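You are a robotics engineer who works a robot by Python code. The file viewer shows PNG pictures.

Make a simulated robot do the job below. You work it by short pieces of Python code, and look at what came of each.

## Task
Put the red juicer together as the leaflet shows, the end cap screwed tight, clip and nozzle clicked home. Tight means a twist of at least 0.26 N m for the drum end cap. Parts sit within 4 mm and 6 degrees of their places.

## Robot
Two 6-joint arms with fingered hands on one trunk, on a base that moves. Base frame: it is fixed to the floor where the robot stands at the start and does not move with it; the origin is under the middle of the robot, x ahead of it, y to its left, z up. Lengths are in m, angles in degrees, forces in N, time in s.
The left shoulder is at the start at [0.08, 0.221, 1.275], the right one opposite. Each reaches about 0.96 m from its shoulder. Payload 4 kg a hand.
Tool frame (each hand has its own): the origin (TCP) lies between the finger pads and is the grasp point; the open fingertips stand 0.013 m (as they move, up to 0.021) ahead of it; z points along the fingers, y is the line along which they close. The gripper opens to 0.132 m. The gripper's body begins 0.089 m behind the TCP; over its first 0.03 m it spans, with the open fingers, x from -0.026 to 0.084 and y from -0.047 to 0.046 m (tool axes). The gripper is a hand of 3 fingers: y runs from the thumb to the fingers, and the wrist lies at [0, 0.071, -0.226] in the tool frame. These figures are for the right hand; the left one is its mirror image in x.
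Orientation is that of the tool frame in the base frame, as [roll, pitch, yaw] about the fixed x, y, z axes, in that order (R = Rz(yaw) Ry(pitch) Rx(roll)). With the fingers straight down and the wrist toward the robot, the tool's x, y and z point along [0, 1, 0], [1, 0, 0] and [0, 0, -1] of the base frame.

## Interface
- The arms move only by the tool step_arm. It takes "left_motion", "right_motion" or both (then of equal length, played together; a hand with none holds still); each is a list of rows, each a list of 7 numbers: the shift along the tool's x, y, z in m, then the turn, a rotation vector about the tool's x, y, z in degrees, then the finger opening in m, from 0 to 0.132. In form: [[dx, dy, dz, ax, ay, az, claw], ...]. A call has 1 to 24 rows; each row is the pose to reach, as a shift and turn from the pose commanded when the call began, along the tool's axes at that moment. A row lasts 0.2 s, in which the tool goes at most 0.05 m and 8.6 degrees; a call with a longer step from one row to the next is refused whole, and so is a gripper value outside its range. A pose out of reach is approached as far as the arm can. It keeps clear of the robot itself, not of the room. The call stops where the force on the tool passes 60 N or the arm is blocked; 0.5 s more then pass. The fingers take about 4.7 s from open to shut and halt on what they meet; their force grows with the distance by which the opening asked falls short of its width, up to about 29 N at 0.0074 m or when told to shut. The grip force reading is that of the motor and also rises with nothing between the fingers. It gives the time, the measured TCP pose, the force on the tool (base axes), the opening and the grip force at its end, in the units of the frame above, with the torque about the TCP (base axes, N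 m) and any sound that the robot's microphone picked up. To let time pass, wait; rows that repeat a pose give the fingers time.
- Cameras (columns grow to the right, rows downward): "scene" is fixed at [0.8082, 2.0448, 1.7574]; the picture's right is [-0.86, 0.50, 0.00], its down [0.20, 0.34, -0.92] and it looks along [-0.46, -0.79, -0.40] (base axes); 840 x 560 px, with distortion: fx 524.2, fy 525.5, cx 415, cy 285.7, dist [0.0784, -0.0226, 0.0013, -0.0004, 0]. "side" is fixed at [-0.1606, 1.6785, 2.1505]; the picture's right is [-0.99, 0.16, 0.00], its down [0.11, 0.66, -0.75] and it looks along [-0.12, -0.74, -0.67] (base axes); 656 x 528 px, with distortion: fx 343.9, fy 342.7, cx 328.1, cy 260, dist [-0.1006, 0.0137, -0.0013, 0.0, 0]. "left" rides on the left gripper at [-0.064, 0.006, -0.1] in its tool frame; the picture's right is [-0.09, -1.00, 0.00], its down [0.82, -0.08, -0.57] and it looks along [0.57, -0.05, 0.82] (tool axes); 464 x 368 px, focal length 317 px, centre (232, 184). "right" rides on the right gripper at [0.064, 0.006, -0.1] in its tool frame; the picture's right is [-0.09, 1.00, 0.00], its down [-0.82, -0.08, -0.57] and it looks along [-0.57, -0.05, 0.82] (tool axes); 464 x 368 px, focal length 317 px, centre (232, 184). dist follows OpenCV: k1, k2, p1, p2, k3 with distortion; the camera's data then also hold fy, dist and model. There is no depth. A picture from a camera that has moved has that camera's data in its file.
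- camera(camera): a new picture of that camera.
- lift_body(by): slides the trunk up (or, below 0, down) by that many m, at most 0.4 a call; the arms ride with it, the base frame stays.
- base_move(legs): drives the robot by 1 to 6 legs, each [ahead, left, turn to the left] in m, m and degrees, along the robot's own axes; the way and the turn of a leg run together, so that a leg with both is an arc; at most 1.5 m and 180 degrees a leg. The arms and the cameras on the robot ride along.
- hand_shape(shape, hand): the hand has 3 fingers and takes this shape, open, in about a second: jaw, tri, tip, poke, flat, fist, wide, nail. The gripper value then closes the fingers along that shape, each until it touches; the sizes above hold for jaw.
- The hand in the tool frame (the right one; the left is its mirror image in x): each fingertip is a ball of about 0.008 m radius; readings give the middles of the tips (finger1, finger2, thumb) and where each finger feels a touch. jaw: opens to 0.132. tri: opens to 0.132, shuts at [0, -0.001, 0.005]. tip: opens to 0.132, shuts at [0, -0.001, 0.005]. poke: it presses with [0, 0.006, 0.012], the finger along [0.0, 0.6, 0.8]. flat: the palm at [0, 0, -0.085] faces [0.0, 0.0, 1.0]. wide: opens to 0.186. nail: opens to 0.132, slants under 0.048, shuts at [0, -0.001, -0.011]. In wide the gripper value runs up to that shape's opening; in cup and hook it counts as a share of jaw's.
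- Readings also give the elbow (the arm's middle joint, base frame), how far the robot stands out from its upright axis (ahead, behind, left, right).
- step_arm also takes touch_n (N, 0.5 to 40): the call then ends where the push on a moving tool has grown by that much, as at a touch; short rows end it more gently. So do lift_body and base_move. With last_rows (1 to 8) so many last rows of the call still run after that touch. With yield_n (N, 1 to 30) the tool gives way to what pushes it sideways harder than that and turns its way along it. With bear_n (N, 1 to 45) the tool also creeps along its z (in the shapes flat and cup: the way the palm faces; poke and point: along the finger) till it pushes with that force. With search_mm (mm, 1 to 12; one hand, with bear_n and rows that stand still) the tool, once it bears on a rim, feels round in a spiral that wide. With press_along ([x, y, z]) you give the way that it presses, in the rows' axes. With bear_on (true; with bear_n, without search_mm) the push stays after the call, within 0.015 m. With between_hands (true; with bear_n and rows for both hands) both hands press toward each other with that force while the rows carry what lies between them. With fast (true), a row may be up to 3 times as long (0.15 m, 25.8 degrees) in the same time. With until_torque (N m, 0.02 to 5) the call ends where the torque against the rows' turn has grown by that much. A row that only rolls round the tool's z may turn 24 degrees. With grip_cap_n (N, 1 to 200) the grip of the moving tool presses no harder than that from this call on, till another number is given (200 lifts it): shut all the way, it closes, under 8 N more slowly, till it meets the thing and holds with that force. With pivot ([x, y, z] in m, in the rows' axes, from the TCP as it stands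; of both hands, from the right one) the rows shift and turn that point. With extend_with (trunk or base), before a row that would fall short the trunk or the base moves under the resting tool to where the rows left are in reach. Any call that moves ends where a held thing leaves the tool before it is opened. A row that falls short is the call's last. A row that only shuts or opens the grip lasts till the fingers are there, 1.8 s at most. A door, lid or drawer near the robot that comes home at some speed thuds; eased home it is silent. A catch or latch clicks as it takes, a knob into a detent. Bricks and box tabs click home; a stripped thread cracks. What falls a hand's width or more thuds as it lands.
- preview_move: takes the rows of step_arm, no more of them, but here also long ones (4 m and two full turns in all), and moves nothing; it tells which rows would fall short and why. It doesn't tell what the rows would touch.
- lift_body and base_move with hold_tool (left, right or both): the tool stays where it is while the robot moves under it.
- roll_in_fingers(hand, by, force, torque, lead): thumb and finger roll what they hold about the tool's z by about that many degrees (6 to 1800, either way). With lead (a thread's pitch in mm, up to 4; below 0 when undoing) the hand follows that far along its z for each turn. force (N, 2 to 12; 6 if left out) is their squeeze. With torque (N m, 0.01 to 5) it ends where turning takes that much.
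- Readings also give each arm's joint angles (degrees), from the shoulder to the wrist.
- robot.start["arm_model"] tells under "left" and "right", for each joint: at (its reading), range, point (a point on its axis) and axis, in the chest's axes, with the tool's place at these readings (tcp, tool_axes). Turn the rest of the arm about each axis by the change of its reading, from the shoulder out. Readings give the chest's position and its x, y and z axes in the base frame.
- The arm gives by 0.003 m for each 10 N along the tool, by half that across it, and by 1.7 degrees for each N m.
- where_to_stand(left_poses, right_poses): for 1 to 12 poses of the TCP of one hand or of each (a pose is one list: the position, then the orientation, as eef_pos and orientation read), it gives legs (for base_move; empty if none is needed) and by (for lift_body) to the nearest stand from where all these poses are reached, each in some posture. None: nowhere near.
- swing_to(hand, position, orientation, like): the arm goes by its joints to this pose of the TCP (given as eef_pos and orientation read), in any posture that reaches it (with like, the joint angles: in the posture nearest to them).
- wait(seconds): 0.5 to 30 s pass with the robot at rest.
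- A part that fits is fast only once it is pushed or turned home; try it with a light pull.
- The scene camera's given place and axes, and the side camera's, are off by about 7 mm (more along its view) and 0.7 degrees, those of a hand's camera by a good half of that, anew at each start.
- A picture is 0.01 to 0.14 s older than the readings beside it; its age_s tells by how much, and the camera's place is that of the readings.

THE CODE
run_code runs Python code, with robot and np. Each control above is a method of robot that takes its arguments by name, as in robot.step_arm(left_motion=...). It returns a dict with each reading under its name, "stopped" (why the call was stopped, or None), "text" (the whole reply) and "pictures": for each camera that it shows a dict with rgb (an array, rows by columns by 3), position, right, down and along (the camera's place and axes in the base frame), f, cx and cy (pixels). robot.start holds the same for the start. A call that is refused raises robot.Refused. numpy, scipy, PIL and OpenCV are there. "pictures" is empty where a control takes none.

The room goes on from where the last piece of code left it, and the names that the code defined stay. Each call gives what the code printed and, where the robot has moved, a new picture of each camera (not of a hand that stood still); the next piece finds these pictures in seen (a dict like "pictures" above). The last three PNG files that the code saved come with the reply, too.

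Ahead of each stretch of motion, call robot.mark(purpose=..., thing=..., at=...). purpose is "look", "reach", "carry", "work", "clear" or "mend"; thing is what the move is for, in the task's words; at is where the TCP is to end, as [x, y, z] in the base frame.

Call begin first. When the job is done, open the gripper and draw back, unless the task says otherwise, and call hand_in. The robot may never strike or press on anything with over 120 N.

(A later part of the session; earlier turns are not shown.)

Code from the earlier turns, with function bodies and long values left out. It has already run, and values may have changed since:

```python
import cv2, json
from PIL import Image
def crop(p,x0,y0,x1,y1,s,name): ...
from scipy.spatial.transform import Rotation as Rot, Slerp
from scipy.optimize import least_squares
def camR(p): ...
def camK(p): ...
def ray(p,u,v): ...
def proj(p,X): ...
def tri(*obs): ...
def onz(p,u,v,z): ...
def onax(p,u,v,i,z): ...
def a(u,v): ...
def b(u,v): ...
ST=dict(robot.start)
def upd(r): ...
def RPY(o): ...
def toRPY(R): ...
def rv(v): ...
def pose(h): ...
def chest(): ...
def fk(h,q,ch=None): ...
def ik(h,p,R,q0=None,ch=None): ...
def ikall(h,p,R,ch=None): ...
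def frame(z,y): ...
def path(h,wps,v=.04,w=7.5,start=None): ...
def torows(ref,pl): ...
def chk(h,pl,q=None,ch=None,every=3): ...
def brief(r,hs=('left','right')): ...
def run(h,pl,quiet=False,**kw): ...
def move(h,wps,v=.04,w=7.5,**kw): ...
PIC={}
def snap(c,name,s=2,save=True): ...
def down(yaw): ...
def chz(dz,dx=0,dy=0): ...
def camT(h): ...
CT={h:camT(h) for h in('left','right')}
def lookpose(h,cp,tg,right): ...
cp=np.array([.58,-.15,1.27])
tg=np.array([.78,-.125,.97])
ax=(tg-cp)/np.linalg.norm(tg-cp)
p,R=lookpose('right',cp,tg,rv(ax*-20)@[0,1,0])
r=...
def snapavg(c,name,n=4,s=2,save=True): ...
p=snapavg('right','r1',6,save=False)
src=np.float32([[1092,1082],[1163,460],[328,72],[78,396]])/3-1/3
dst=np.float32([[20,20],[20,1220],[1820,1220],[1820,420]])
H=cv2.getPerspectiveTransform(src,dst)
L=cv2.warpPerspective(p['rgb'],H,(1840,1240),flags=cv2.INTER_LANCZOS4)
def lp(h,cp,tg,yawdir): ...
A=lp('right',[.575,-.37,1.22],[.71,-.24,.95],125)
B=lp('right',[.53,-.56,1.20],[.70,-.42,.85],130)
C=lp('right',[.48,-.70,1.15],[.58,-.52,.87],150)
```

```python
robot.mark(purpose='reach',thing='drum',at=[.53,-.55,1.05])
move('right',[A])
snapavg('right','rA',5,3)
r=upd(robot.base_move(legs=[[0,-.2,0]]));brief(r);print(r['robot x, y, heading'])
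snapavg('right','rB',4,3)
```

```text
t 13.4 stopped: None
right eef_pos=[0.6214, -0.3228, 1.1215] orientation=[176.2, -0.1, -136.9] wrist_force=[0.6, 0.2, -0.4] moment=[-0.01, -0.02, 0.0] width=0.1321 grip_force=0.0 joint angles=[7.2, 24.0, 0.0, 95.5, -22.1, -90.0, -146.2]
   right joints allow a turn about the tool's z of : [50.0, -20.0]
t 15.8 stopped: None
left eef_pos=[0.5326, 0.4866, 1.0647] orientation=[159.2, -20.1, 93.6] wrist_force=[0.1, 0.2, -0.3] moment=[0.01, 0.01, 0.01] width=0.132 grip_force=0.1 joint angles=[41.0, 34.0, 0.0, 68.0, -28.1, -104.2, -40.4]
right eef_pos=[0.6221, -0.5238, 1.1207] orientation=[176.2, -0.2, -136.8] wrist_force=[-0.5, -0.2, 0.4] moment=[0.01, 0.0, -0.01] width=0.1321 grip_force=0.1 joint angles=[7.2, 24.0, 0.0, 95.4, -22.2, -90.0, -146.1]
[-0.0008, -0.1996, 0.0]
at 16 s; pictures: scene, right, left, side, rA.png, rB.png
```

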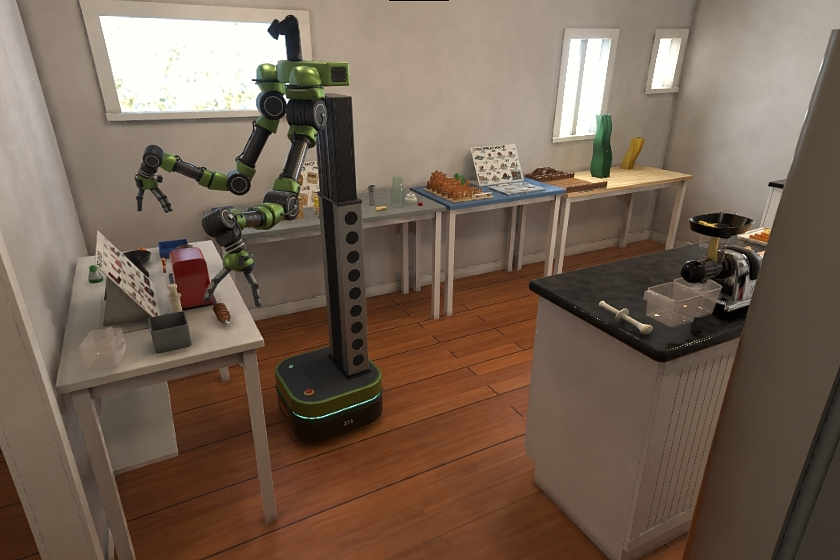

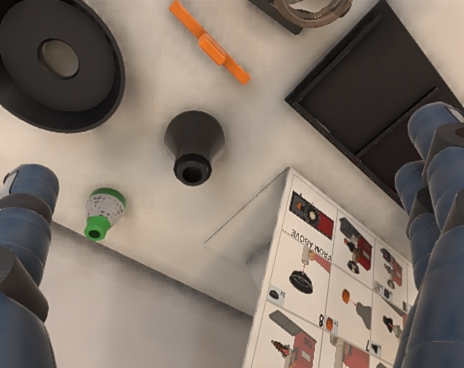

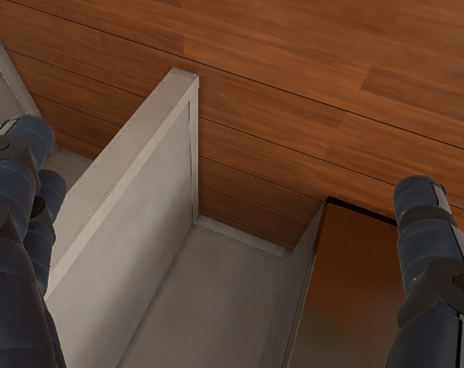

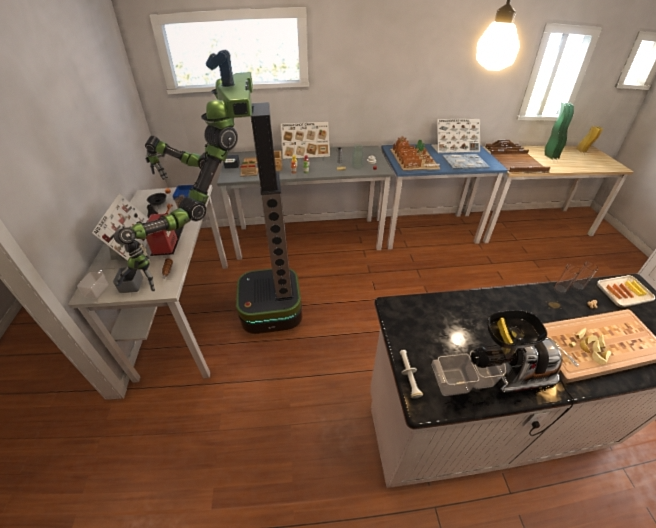

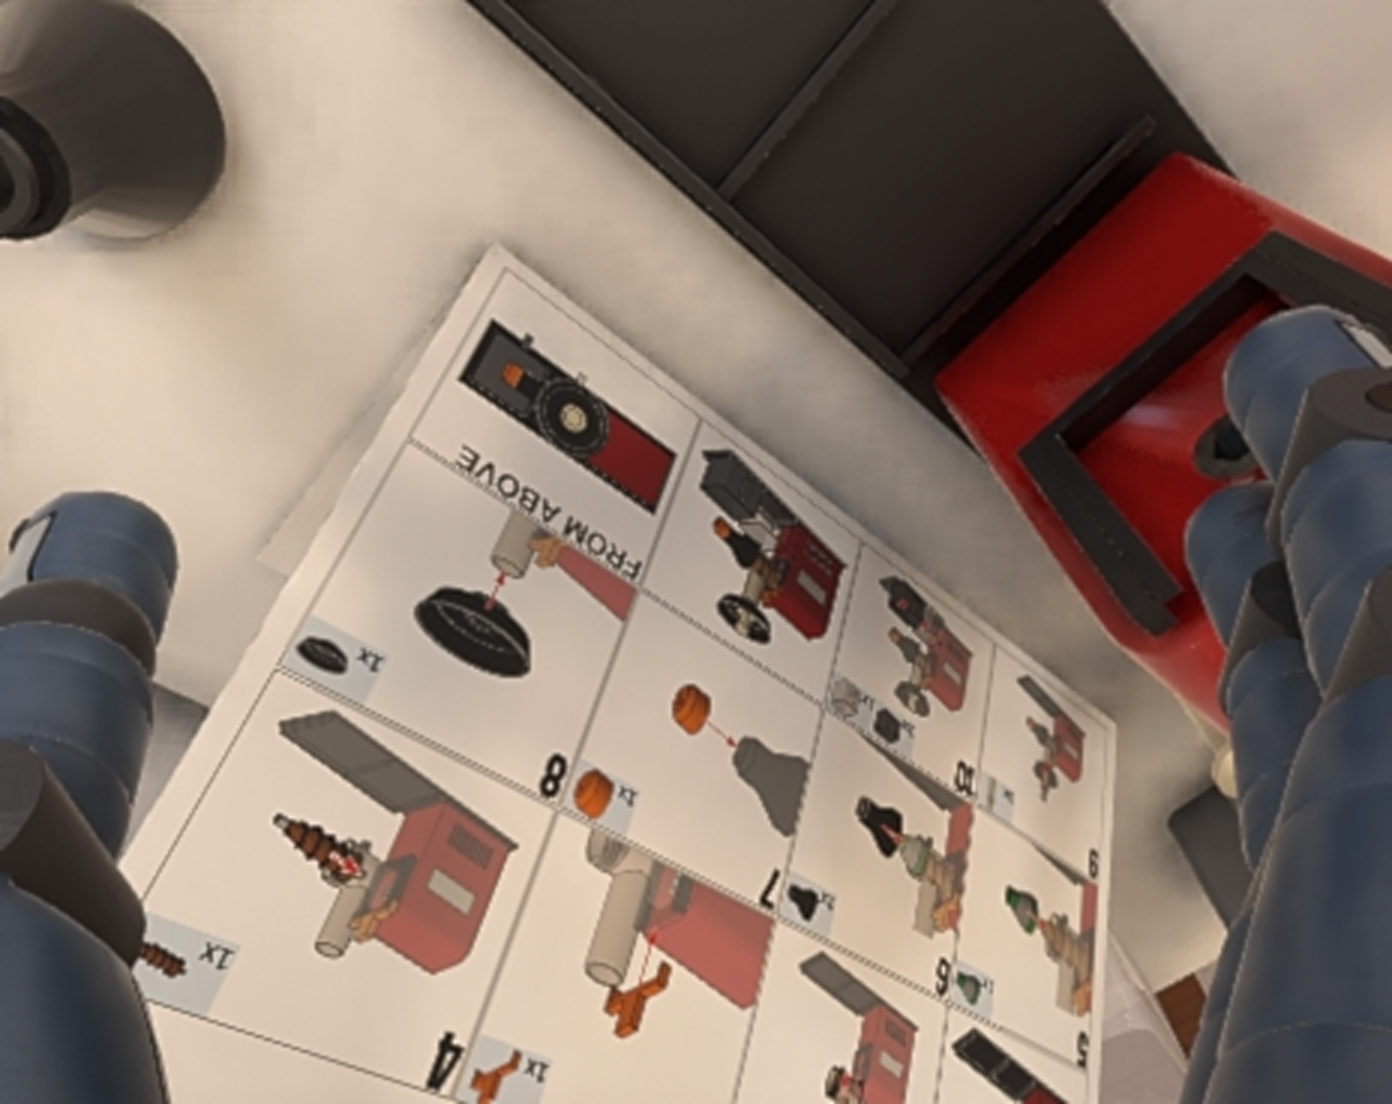

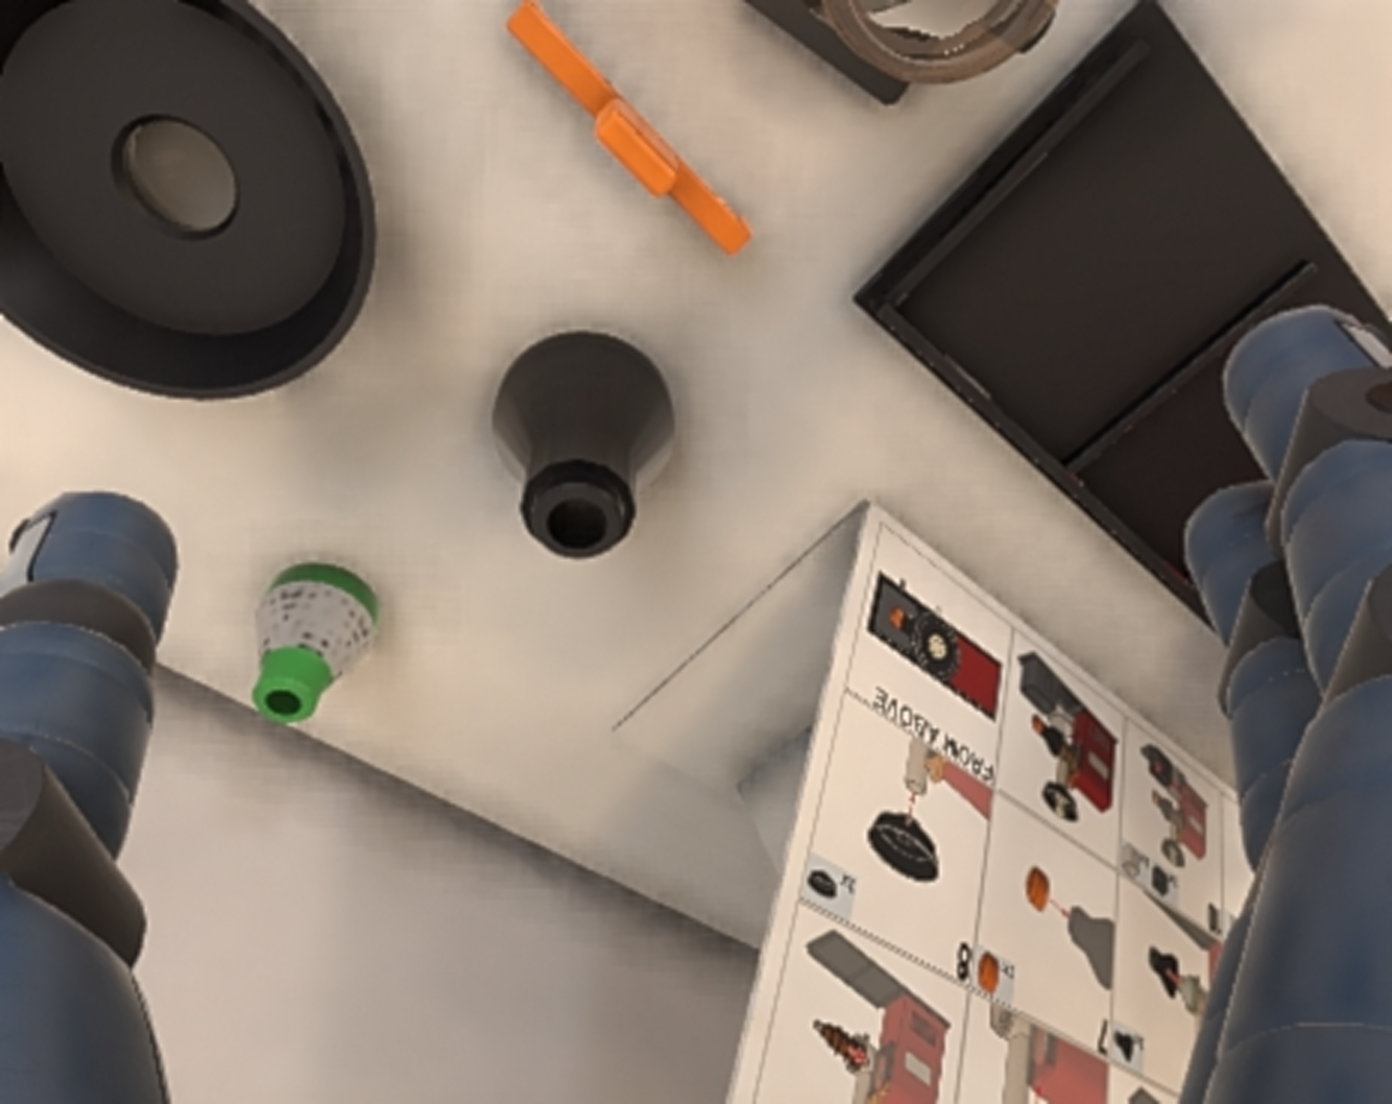

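```python
def o(n,u,v,s=3,x0=0,y0=0): return (PIC[n],x0+(u+.5)/s-.5,y0+(v+.5)/s-.5)
OBS={'leafBR':[('r1',318,54),('rA',496,244),('rB',868,501)],
'gridBR':[('r1',328,72),('rA',505,270),('rB',880,523)],
'g43':[('r1',217,218),('rA',410,439),('rB',847,689)],
'g42':[('r1',77,397),('rA',277,669),('rB',801,900)],
'gb3':[('r1',551,177),('rA',700,417),('rB',1015,629)],
'leafBL':[('r1',1182,456),('rA',1116,722)],
'gridBL':[('r1',1163,460),('rA',1104,727)],
'div':[('rA',718,192),('rB',1066,467)],
}
for k,v in OBS.items(): print(k,*tri(*[o(*x) for x in v]))
for k,x in {'plateFR':('rB',854,298),'plateNR':('rB',1150,-5),'plateN':('rA',1102,0),'plateN2':('rA',1232,175),'plateF':('rA',468,0),'plateF2':('rA',970,447),'flange':('rB',890,104),'flange2':('rB',745,0),'cap':('rB',584,415),'screen':('rB',320,612)}.items(): print(k,onz(*o(*x),.85))
```

```text
leafBR [ 0.6935 -0.3414  0.846 ] [0.0026, 0.0013, 0.0014]
gridBR [ 0.6969 -0.3334  0.8538] [0.0027, 0.0018, 0.0009]
g43 [ 0.7399 -0.3355  0.9299] [0.0016, 0.0013, 0.0005]
g42 [ 0.7837 -0.3386  1.0063] [0.0021, 0.0017, 0.0006]
gb3 [ 0.7023 -0.2337  0.8557] [0.002, 0.0016, 0.0011]
leafBL [0.7173 0.0776 0.8479] [0.001, 0.001]
gridBL [0.7211 0.0683 0.8534] [0.0016, 0.0016]
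div [ 0.626  -0.2864  0.8566] [0.0004, 0.0004]
plateFR [ 0.6269 -0.4156  0.85  ]
plateNR [ 0.486  -0.4062  0.85  ]
plateN [ 0.4966 -0.2178  0.85  ]
plateN2 [ 0.5027 -0.1293  0.85  ]
plateF [ 0.6293 -0.3906  0.85  ]
plateF2 [ 0.6456 -0.1246  0.85  ]
flange [ 0.5663 -0.4546  0.85  ]
flange2 [ 0.5732 -0.5172  0.85  ]
cap [ 0.734  -0.4742  0.85  ]
screen [ 0.8943 -0.5177  0.85  ]
at 16 s; pictures: none, as the robot has not moved
```

```python
def chat(bx,by,dz=0):
    cp,cR=chest();b=ST['robot x, y, heading'];return cp+np.array([bx-b[0],by-b[1],dz]),cR
def ikB(h,p,R,ch):
    out=[]
    for j5,j7 in[(0,0),(-70,-120),(-70,120),(70,120),(70,-120),(-70,0),(70,0)]:
        q,e=ik(h,np.array(p),R,[0,25,0,80,j5,-70,j7],ch)
        if e<1 and q[5]<0 and not any(np.abs(q-x).max()<3 for x in out): out.append(q)
    return [x.round(0).astype(int).tolist() for x in out]
ins=np.array([.06,1,0])
for bx,by in[(0,-.2),(0,-.35),(0,-.45),(0.05,-.55)]:
    print('base',bx,by)
    for n,p,R in[('pick270',[.53,-.495,.92],down(276)),('pick90',[.53,-.495,.92],down(96)),
      ('up cam top',[.57,-.24,1.09],frame(ins,[1,0,0])),('in cam top',[.57,-.24,.98],frame(ins,[1,0,0])),
      ('up cam low',[.57,-.24,1.09],frame(ins,[-1,0,0])),('in cam low',[.57,-.24,.98],frame(ins,[-1,0,0])),('y up',[.57,-.32,.98],frame(ins,[0,0,1]))]:
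        print('  ',n,ikB('right',p,R,chat(bx,by)))
```

```text
base 0 -0.2
   pick270 [[12, 1, 0, 91, 14, -54, 158]]
   pick90 []
   up cam top []
   in cam top []
   up cam low [[6, 5, 0, 77, 96, -52, 170]]
   in cam low [[6, 15, 0, 43, 112, -59, 142]]
   y up [[15, 25, 0, 42, 49, -83, -115]]
base 0 -0.35
   pick270 []
   pick90 []
   up cam top [[-11, 39, 0, 24, 78, -113, -30], [-11, 50, 0, 2, 73, -110, -41]]
   in cam top []
   up cam low [[-15, 7, 0, 74, 104, -32, 164]]
   in cam low [[-15, 19, 0, 38, 133, -45, 128]]
   y up [[-3, 21, 0, 48, 53, -72, -102]]
base 0 -0.45
   pick270 [[-24, 5, 0, 86, -14, -54, -157]]
   pick90 []
   up cam top []
   in cam top []
   up cam low [[-27, 14, 0, 66, 118, -22, 150]]
   in cam low []
   y up [[-15, 25, 0, 42, 56, -62, -98]]
base 0.05 -0.55
   pick270 [[-39, 7, 0, 84, -25, -59, -140]]
   pick90 []
   up cam top []
   in cam top []
   up cam low [[-41, 17, 0, 62, 156, -13, 114]]
   in cam low []
   y up [[-28, 22, 0, 46, 56, -52, -88]]
at 16 s; pictures: none, as the robot has not moved
```

```python
r=upd(robot.base_move(legs=[[0,-.27,0]]));brief(r);print(r['robot x, y, heading'])
snapavg('right','rC',4,3)
pl=path('right',[([.515,-.63,1.07],down(255))])
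chk('right',pl)
run('right',pl)
snapavg('right','rD',4,3)
```

```text
t 18.3 stopped: None
left eef_pos=[0.5344, 0.2146, 1.0667] orientation=[159.3, -20.2, 93.6] wrist_force=[0.7, -0.9, 0.0] moment=[-0.02, 0.01, -0.02] width=0.132 grip_force=0.1 joint angles=[41.0, 33.9, 0.0, 68.1, -28.1, -104.2, -40.4]
right eef_pos=[0.6212, -0.7958, 1.1199] orientation=[176.1, -0.1, -136.9] wrist_force=[-0.1, -0.5, -0.1] moment=[0.0, 0.03, 0.01] width=0.1321 grip_force=0.1 joint angles=[7.2, 24.0, 0.0, 95.4, -22.2, -90.0, -146.2]
[0.0029, -0.47, -0.1]
0 [ 0.603 -0.768  1.112] [   4.   20.    0.   99.  -21.  -89. -148.] err0.0 dq4 elb [ 0.24 -0.7   1.21] wr [ 0.56 -0.73  1.34]
3 [ 0.55  -0.685  1.087] [  -5.    9.    0.  111.  -19.  -85. -154.] err0.0 dq4 elb [ 0.17 -0.68  1.18] wr [ 0.49 -0.66  1.31]
5 [ 0.515 -0.63   1.07 ] [ -12.    2.    0.  115.  -18.  -81. -156.] err0.0 dq4 elb [ 0.13 -0.68  1.17] wr [ 0.45 -0.61  1.3 ]
t 20.1 stopped: None
right eef_pos=[0.5151, -0.6279, 1.0704] orientation=[180.0, -0.1, -105.0] wrist_force=[0.2, 0.5, -0.2] moment=[-0.01, -0.02, -0.01] width=0.1321 grip_force=0.1 joint angles=[-12.4, 2.1, 0.0, 115.6, -17.5, -81.4, -155.6]
   right joints allow a turn about the tool's z of : [60.0, -10.0]
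at 20 s; pictures: scene, right, left, side, rC.png, rD.png
```

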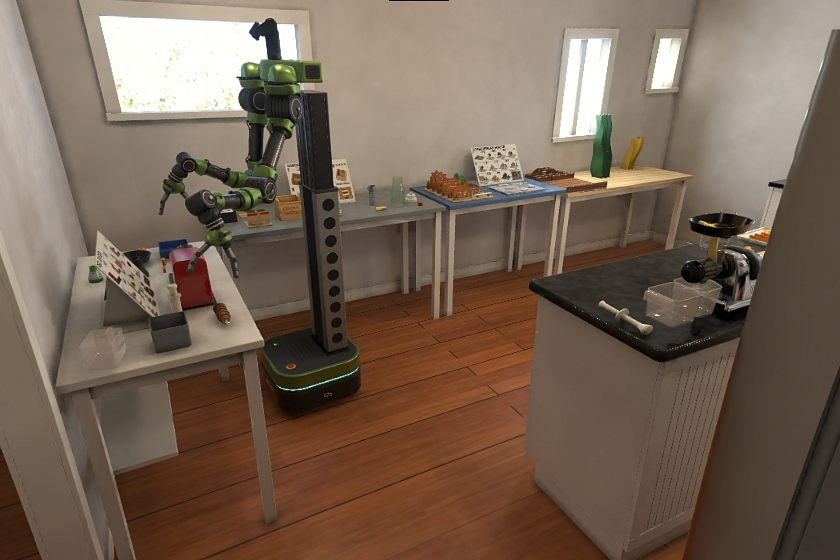

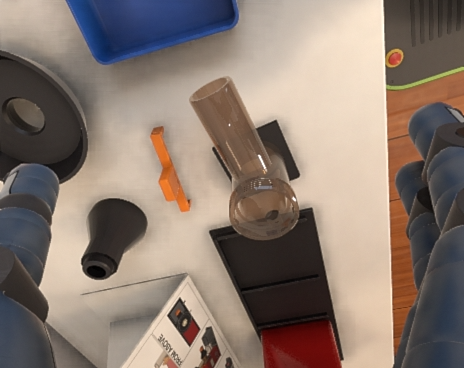

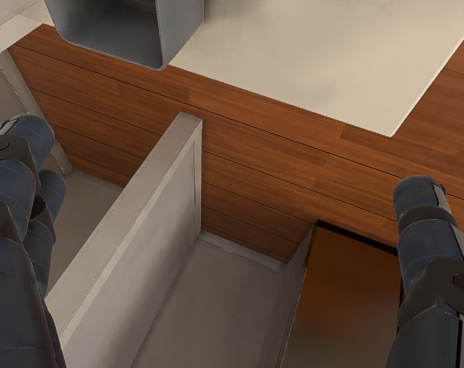

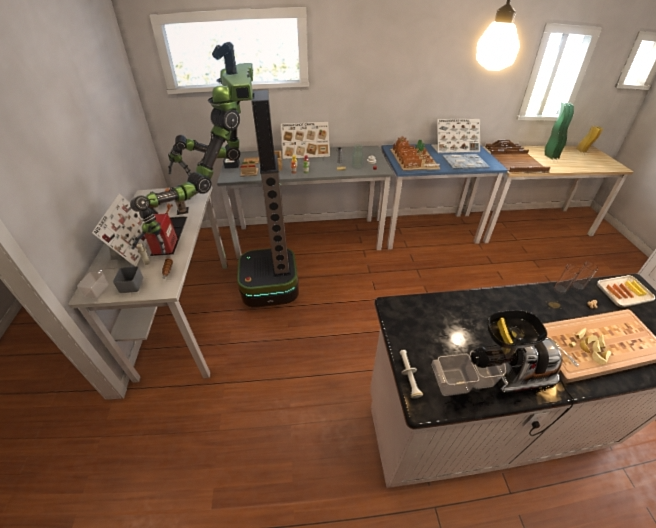

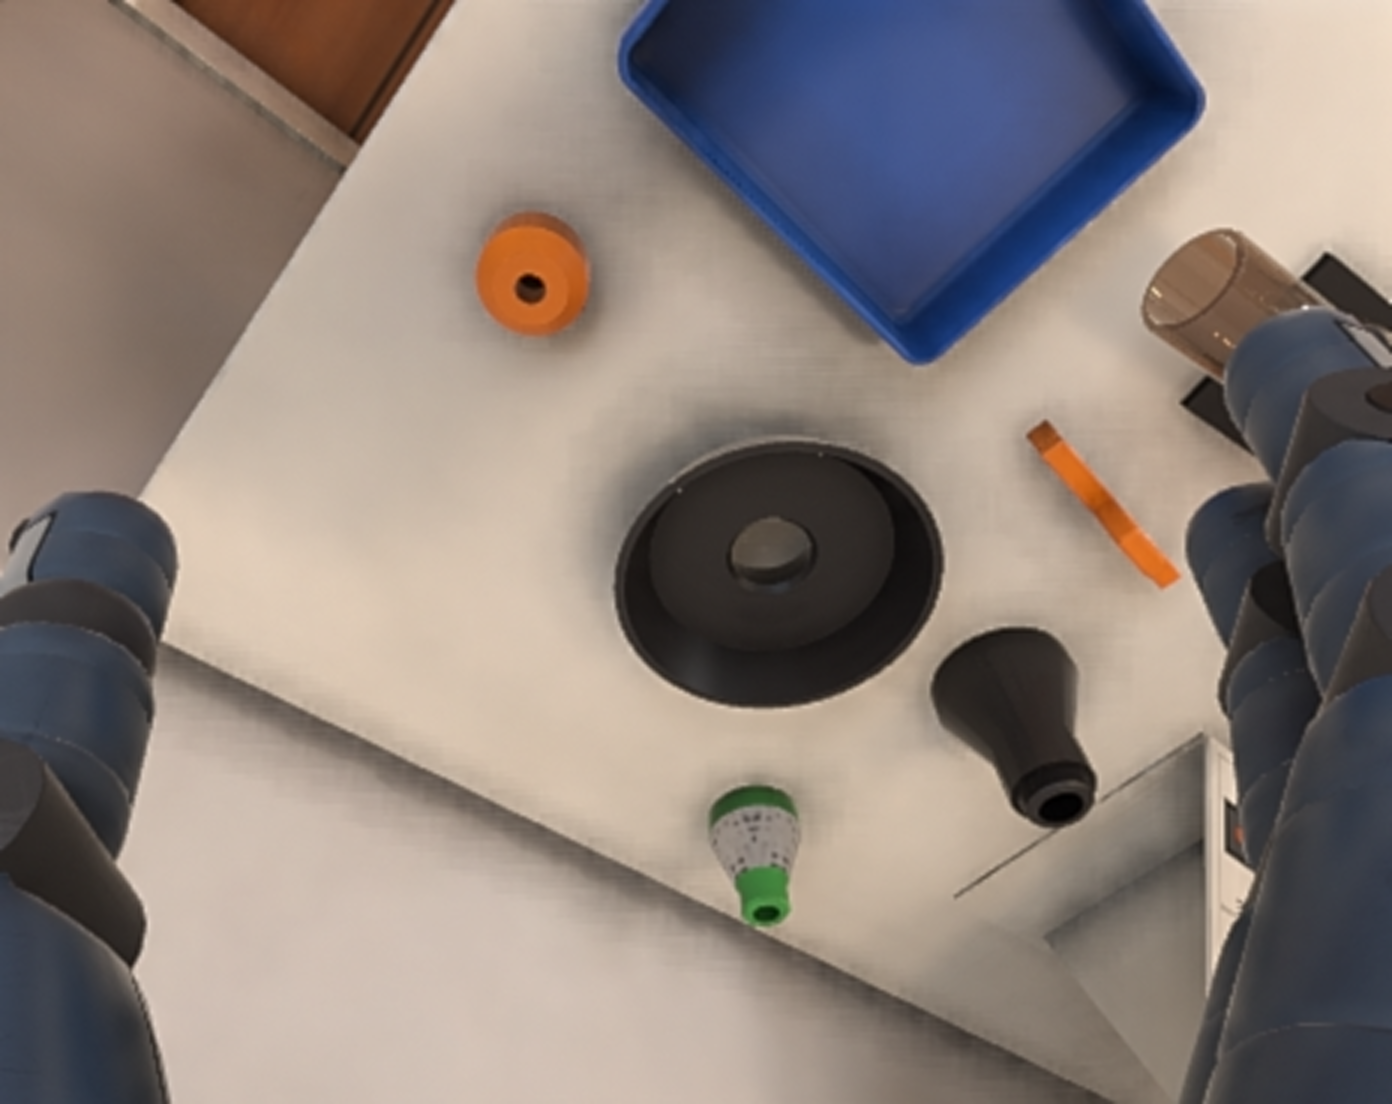

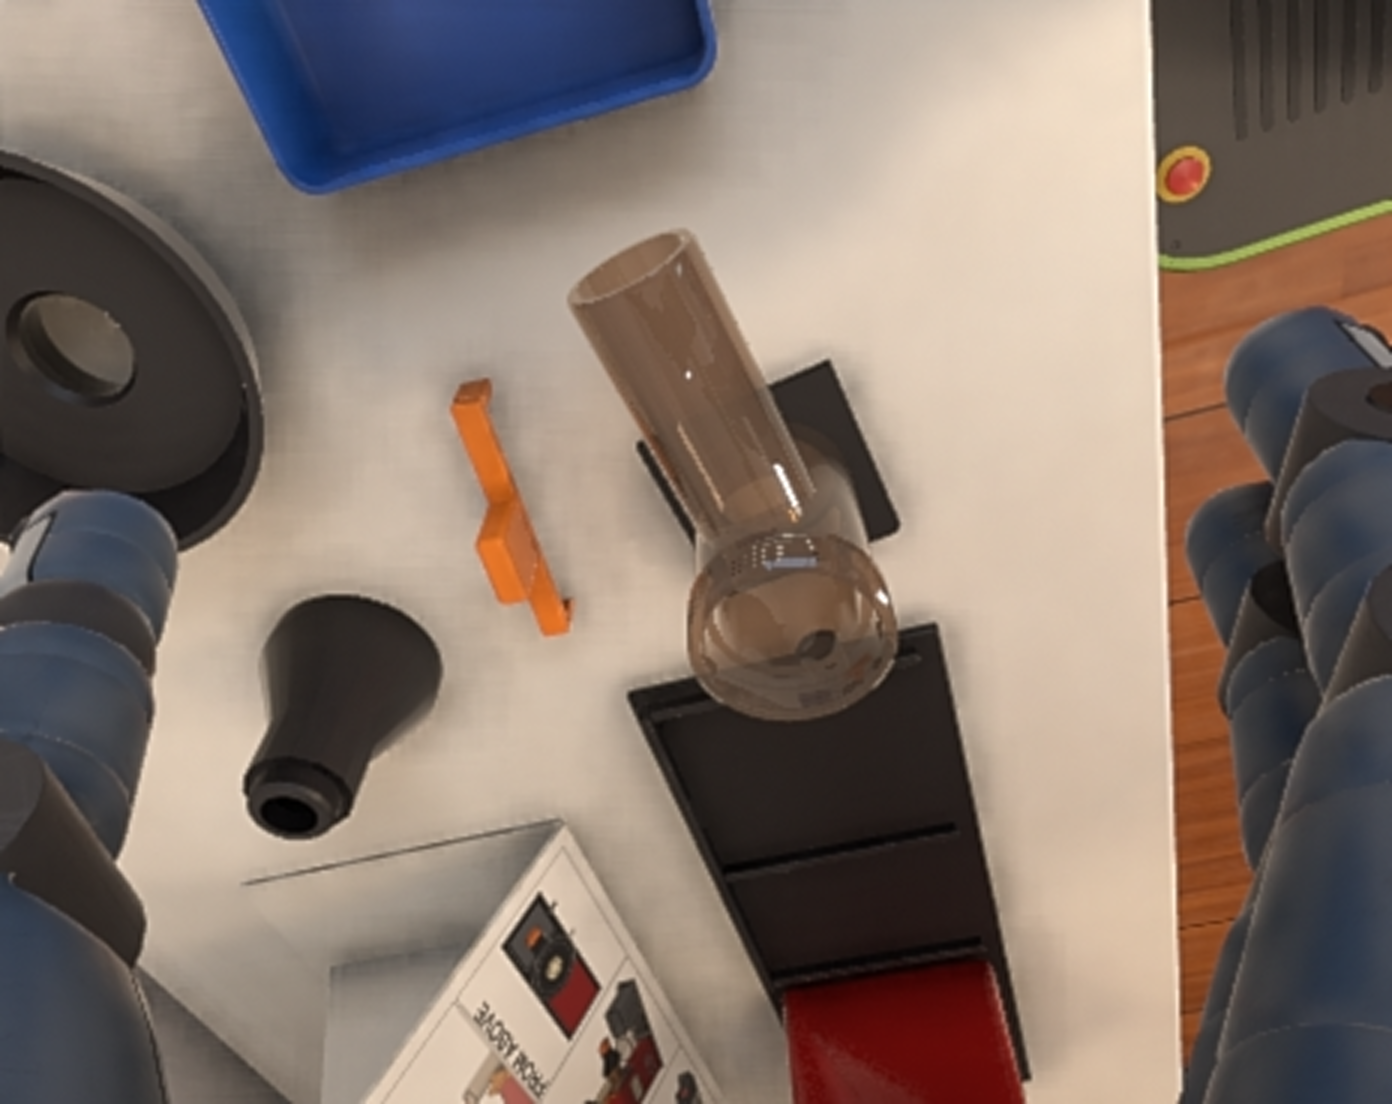

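```python
for n in('r1','rA','rB','rC','rD'):
    p=PIC[n];tp,R=p['tool']
    print(n,R.T@(p['position']-tp),np.degrees(Rot.from_matrix(R.T@camR(p).T@CT['right'][1].T).as_rotvec()))
OBS['leafBR']+=[('rC',1203,733),('rD',562,819)]
OBS['gridBR']+=[('rD',561,840)]
OBS['g43']+=[('rD',456,1000)]
OBS['plateFR']=[('rB',854,298),('rD',628,693)]
OBS['flFR']=[('rC',1182,403),('rD',637,445)]
OBS['flNR']=[('rC',1327,253),('rD',829,361)]
OBS['captop']=[('rB',577,521),('rC',1056,802),('rD',291,814)]
OBS['scrtop']=[('rB',283,701),('rC',766,913)]
OBS['stand']=[('rB',611,731),('rC',953,898),('rD',243,884)]
def zoom(n,x0,y0,x1,y1,s,name='z.png',gam=1.,over=None,pts=None):
    p=PIC[n] if isinstance(n,str) else n
    im=p['rgb'][y0:y1,x0:x1].astype(float)
    im=(255*(im/255)**gam).clip(0,255).astype(np.uint8)
    c=np.ascontiguousarray(cv2.resize(im,None,fx=s,fy=s,interpolation=cv2.INTER_CUBIC))
    for X in (over or []):
        uv=(proj(p,X)+.5-[x0,y0])*s-.5
        if len(uv)==1: cv2.drawMarker(c,tuple(int(round(t)) for t in uv[0]),(0,255,0),cv2.MARKER_CROSS,12,1)
        else: cv2.polylines(c,[(uv*16).round().astype(np.int32)],False,(0,255,0),1,cv2.LINE_AA,4)
    if name: Image.fromarray(c).save(name)
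    return c
zoom('rD',135,60,335,260,6,'z1.png',.7)
zoom('rA',290,20,464,250,6,'z2.png',.6)
zoom('r1',170,0,290,70,8,'z3.png',.6);
```

```text
r1 [ 0.0637  0.007  -0.0991] [ 0.1678  0.0368 -0.0348]
rA [ 0.0649  0.0059 -0.0995] [ 0.1562 -0.1109 -0.051 ]
rB [ 0.0638  0.0074 -0.0995] [ 0.266 -0.085  0.035]
rC [ 0.0639  0.0056 -0.1003] [ 0.1971 -0.0358  0.0423]
rD [ 0.0642  0.0063 -0.0992] [ 0.2803 -0.0759  0.0464]
at 20 s; pictures: z1.png, z2.png, z3.png
```

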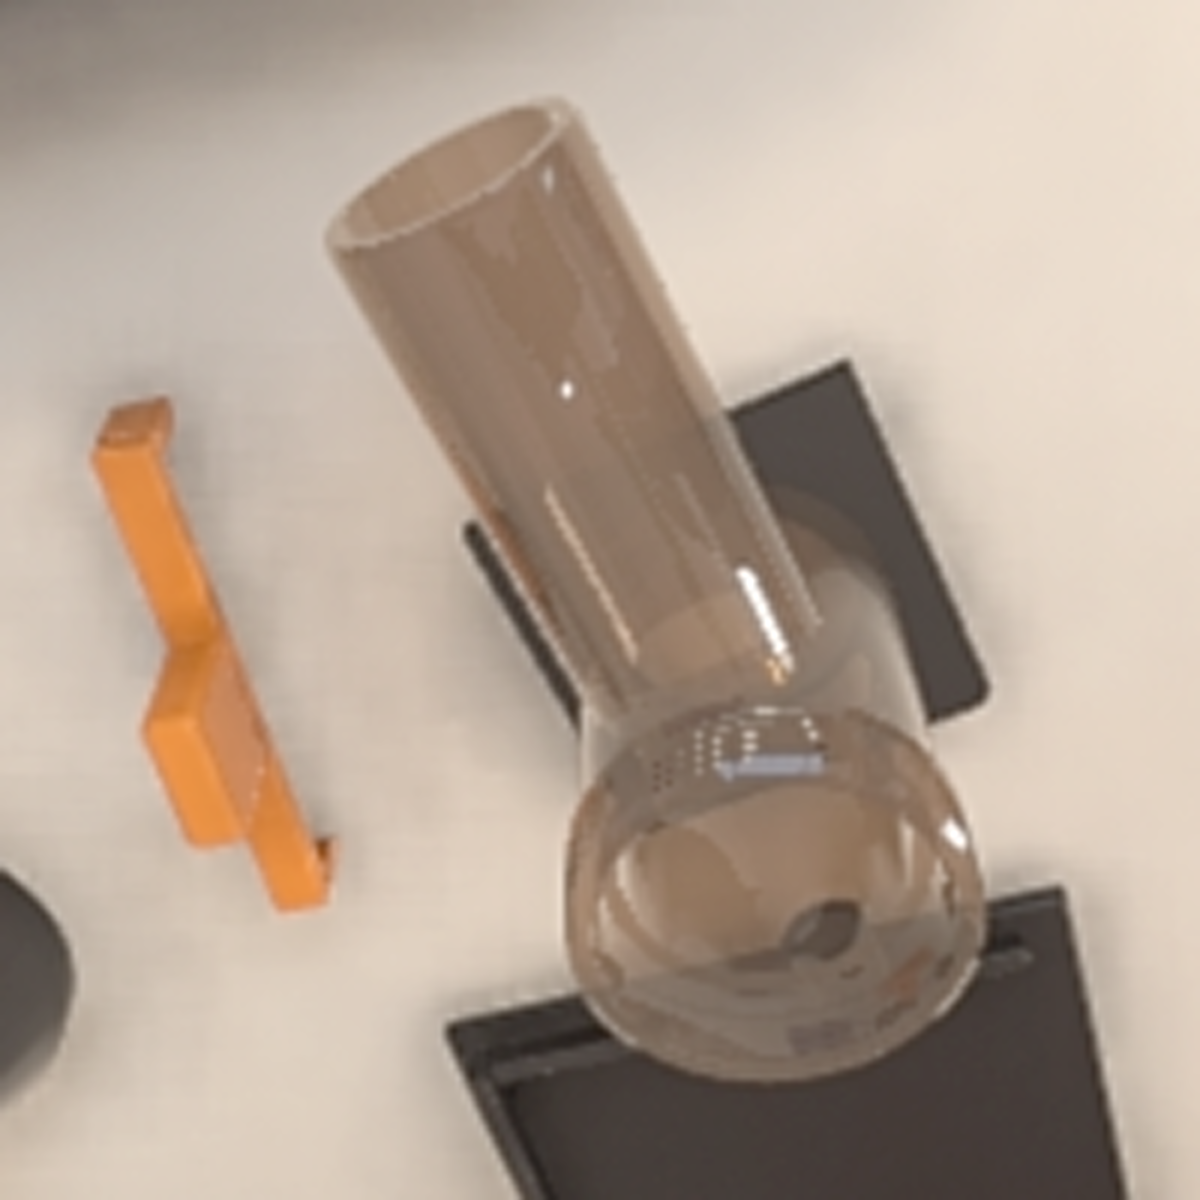

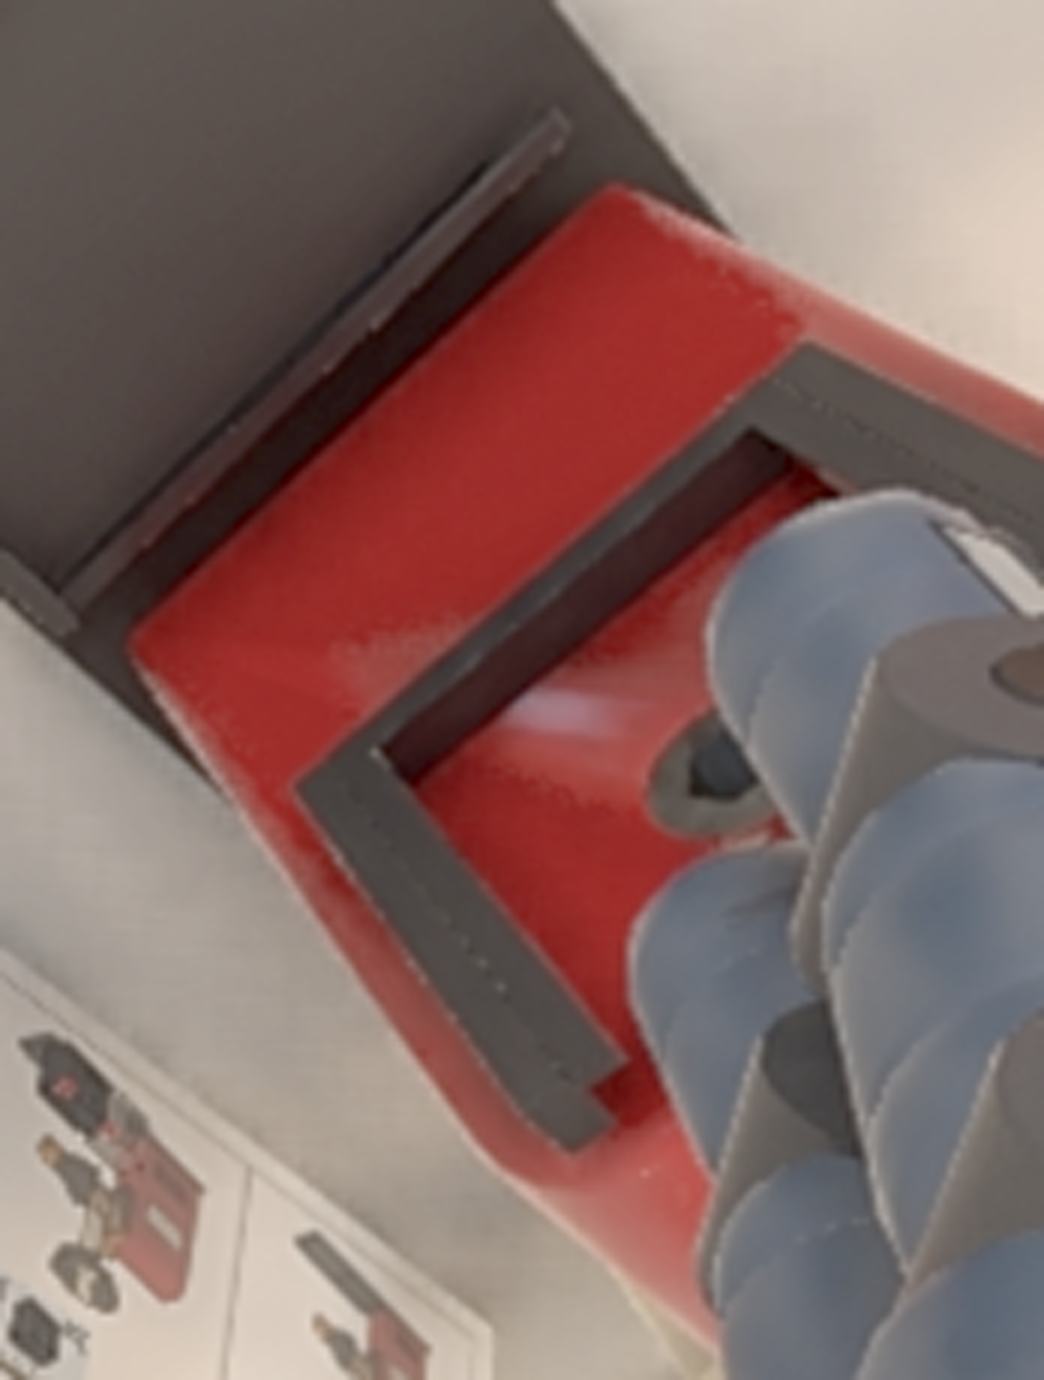

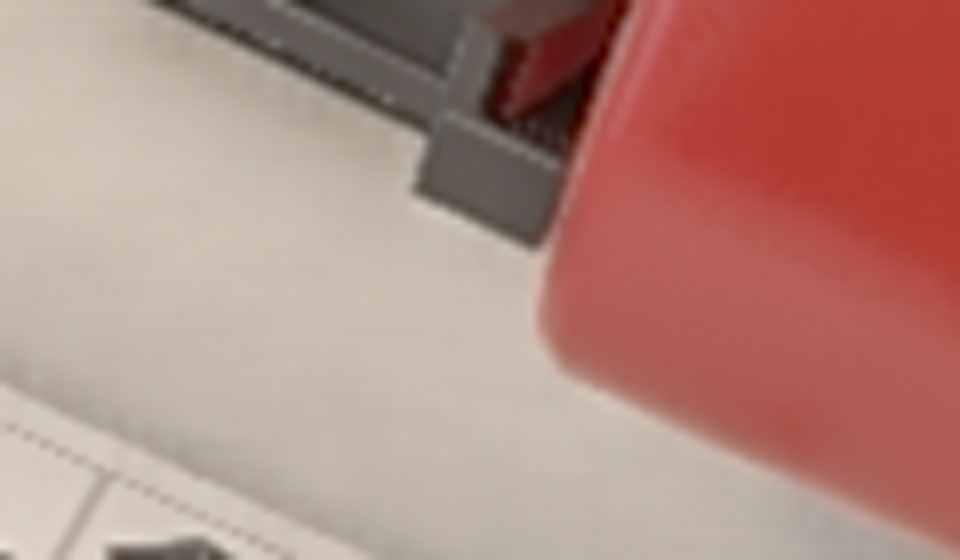

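```python
RAW={}
DEL={'right':np.zeros(6),'left':np.zeros(6)}
def raw(n):
    if n not in RAW: RAW[n]=(np.array(PIC[n]['position'],float),Rot.from_matrix(camR(PIC[n]).T).as_matrix())
    return RAW[n]
def corr(n,d):
    c,R=raw(n);return c+R@d[:3],R@rv(d[3:])
def setcam(n,d):
    c,R=corr(n,d);PIC[n].update(position=c,right=R[:,0],down=R[:,1],along=R[:,2])
def hand_of(n): return 'right' if n[0]=='r' else 'left'
def BA(sp=.0004,sr=.06,show=True):
    names=sorted({x[0] for v in OBS.values() for x in v});keys=list(OBS)
    for n in PIC:
        if n[0] in 'rl': raw(n)
    X0=np.array([tri(*[o(*x) for x in OBS[k]])[0] for k in keys])
    ob=[(names.index(x[0]),i,o(*x)[1:]) for i,k in enumerate(keys) for x in OBS[k]]
    N=len(names)
    def un(x): return {'right':x[:6],'left':x[6:12]},x[12:12+6*N].reshape(N,6),x[12+6*N:].reshape(-1,3)
    s0=np.array([.0025]*3+[.3]*3);s1=np.array([sp]*3+[sr]*3)
    def f(x):
        d,e,X=un(x);cams=[corr(n,d[hand_of(n)]+e[i]) for i,n in enumerate(names)];r=[]
        for ci,pi,uv in ob:
            c,R=cams[ci];v=R.T@(X[pi]-c);r+=[(317.4*v[0]/v[2]+232-uv[0])/.5,(317.4*v[1]/v[2]+184-uv[1])/.5]
        return np.r_[r,d['right']/s0,d['left']/s0,(e/s1).ravel()]
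    s=least_squares(f,np.r_[np.zeros(12+6*N),X0.ravel()],x_scale='jac')
    d,e,X=un(s.x);sd=np.sqrt(np.diag(np.linalg.inv(s.jac.T@s.jac)))
    DEL.update(d)
    for n in PIC:
        if n[0] in 'rl': setcam(n,d[hand_of(n)]+(e[names.index(n)] if n in names else 0))
    print('right',d['right'],sd[:6]);print('left',d['left'],sd[6:12]);res=s.fun[:2*len(ob)].reshape(-1,2)*.5;print('rms px',res.std())
    if show:
        for i,k in enumerate(keys): print(k,X[i],[round(float(np.linalg.norm(res[j])),1) for j in range(len(ob)) if ob[j][1]==i])
    return dict(zip(keys,X))
OBS['railFout']=[('rA',524,1122,6,290,20),('r1',413,191,8,170,0)]
OBS['railFback']=[('rA',570,1154,6,290,20),('r1',535,251,8,170,0)]
PT=BA()
```

```text
right [ 0.0039 -0.0016  0.0013 -0.1684 -0.0232 -0.2147] [0.0014 0.0018 0.002  0.1658 0.1356 0.1073]
left [-0.  0. -0. -0.  0. -0.] [0.0025 0.0025 0.0025 0.3    0.3    0.3   ]
rms px 0.33948369474969825
leafBR [ 0.6928 -0.3382  0.8438] [0.7, 0.9, 0.4, 0.1, 0.6]
gridBR [ 0.6963 -0.3303  0.8508] [0.6, 0.7, 0.4, 0.7]
g43 [ 0.7388 -0.332   0.9283] [0.4, 0.4, 0.3, 0.3]
g42 [ 0.7829 -0.3348  1.0045] [0.7, 0.9, 0.6]
gb3 [ 0.7011 -0.2304  0.8538] [0.2, 0.5, 0.4]
leafBL [0.7145 0.0788 0.8488] [0.3, 0.3]
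gridBL [0.7182 0.0698 0.854 ] [0.1, 0.1]
div [ 0.6241 -0.2826  0.853 ] [0.1, 0.1]
plateFR [ 0.6255 -0.4121  0.8461] [0.1, 0.1]
flFR [ 0.572  -0.5308  0.8463] [0.2, 0.2]
flNR [ 0.4939 -0.5381  0.8451] [0.0, 0.0]
captop [ 0.7349 -0.4695  0.9283] [0.3, 0.7, 0.9]
scrtop [ 0.8929 -0.5142  0.911 ] [0.3, 0.3]
stand [ 0.8817 -0.3513  0.8453] [0.8, 0.4, 0.9]
railFout [ 0.6157 -0.1737  1.0378] [0.2, 0.2]
railFback [ 0.6163 -0.1627  1.0366] [0.4, 0.3]
at 20 s; pictures: none, as the robot has not moved
```

```python
ZT=.842
near=[onz(*o(*x),.846) for x in[('rD',937,623),('rD',1030,1078),('rA',1102,0),('rA',1232,175),('rB',1157,0),('rB',1392,318)]]
print(np.array(near));k=np.polyfit(np.array(near)[:,1],np.array(near)[:,0],1);print(k,np.degrees(np.arctan(k[0])))
TH=np.degrees(np.arctan(k[0]))
EY=np.array([np.sin(np.radians(TH)),np.cos(np.radians(TH)),0]);EX=np.array([EY[1],-EY[0],0]);EZ=np.array([0,0,1.])
RJ=np.c_[EX,EY,EZ]
def onpl(p,u,v,n,X0):
    c,r=ray(p,u,v);return c+r*((X0-c)@n)/(r@n)
X0=PT['railFout']
for k,(u,v) in dict(topoutF=(524,1122),botoutF=(293,790),botoutN=(806,340),inbotF=(378,752),inbotN=(752,425),seamN=(772,372),seamF=(480,965),lipin=(612,1040),lipin2=(500,892)).items():
    print(k,RJ.T@(onpl(*o('rA',u,v,6,290,20),EY,X0)-X0))
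for k,(u,v) in dict(topbackF=(570,1154),topbackin=(617,1125)).items():
    print(k,RJ.T@(onpl(*o('rA',u,v,6,290,20),EZ,X0)-X0))
for k,(u,v) in dict(a=(413,191),b=(535,251),c=(447,110),d=(565,166)).items():
    print(k,RJ.T@(onpl(*o('r1',u,v,8,170,0),EZ,X0)-X0))
for k,(u,v) in dict(bodyBF=(128,640),bodyBN=(615,182),sock=(727,765),sockl=(650,795),ledgeback=(415,787),ledgeback2=(790,460)).items():
    print(k,RJ.T@(onpl(*o('rA',u,v,6,290,20),EY,X0+.0115*EY)-X0))
for k,x in dict(NR=('rD',849,364,6,135,60),FR=('rD',464,528,6,135,60),NL=('rD',991,688,6,135,60),NL2=('rD',980,705,6,135,60),L=('rD',930,724,6,135,60),F=('rD',578,733,6,135,60),FL=('rB',884,103),FL2=('rB',897,102),F2=('rB',745,0)).items(): print(k,onz(*o(*x),.846))
zoom('rB',230,0,370,50,8,'z1.png',.7);zoom('rC',370,60,464,160,10,'z2.png',.7);
```

```text
[[ 0.4829 -0.4043  0.846 ]
 [ 0.5071  0.0082  0.846 ]
 [ 0.4936 -0.2141  0.846 ]
 [ 0.4994 -0.125   0.846 ]
 [ 0.4834 -0.4001  0.846 ]
 [ 0.4928 -0.2193  0.846 ]]
[0.0583 0.5064] 3.3393974486604376
topoutF [0.0002 0.     0.    ]
botoutF [-0.     -0.     -0.0868]
botoutN [-0.0951  0.     -0.0883]
inbotF [-0.014   0.     -0.0796]
inbotN [-0.0818 -0.     -0.0811]
seamN [-0.0892 -0.     -0.0878]
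seamF [-0.007  -0.     -0.0274]
lipin [-0.0142 -0.     -0.0023]
lipin2 [-0.0149 -0.     -0.0364]
topbackF [-0.0006  0.0095  0.    ]
topbackin [-0.0072  0.0102  0.    ]
a [-0.0001  0.      0.    ]
b [-0.     0.011  0.   ]
c [-0.0067  0.0004  0.    ]
d [-0.0068  0.0108  0.    ]
bodyBF [ 0.0119  0.0115 -0.1818]
bodyBN [-0.1076  0.0115 -0.1817]
sock [-0.047   0.0115 -0.041 ]
sockl [-0.0375  0.0115 -0.0458]
ledgeback [-0.0139  0.0115 -0.0815]
ledgeback2 [-0.0834  0.0115 -0.084 ]
NR [ 0.4939 -0.5382  0.846 ]
FR [ 0.5721 -0.531   0.846 ]
NL [ 0.486  -0.4605  0.846 ]
NL2 [ 0.4891 -0.4572  0.846 ]
L [ 0.4998 -0.4561  0.846 ]
F [ 0.5683 -0.4788  0.846 ]
FL [ 0.5658 -0.4536  0.846 ]
FL2 [ 0.5626 -0.45    0.846 ]
F2 [ 0.5718 -0.5145  0.846 ]
at 20 s; pictures: z1.png, z2.png
```

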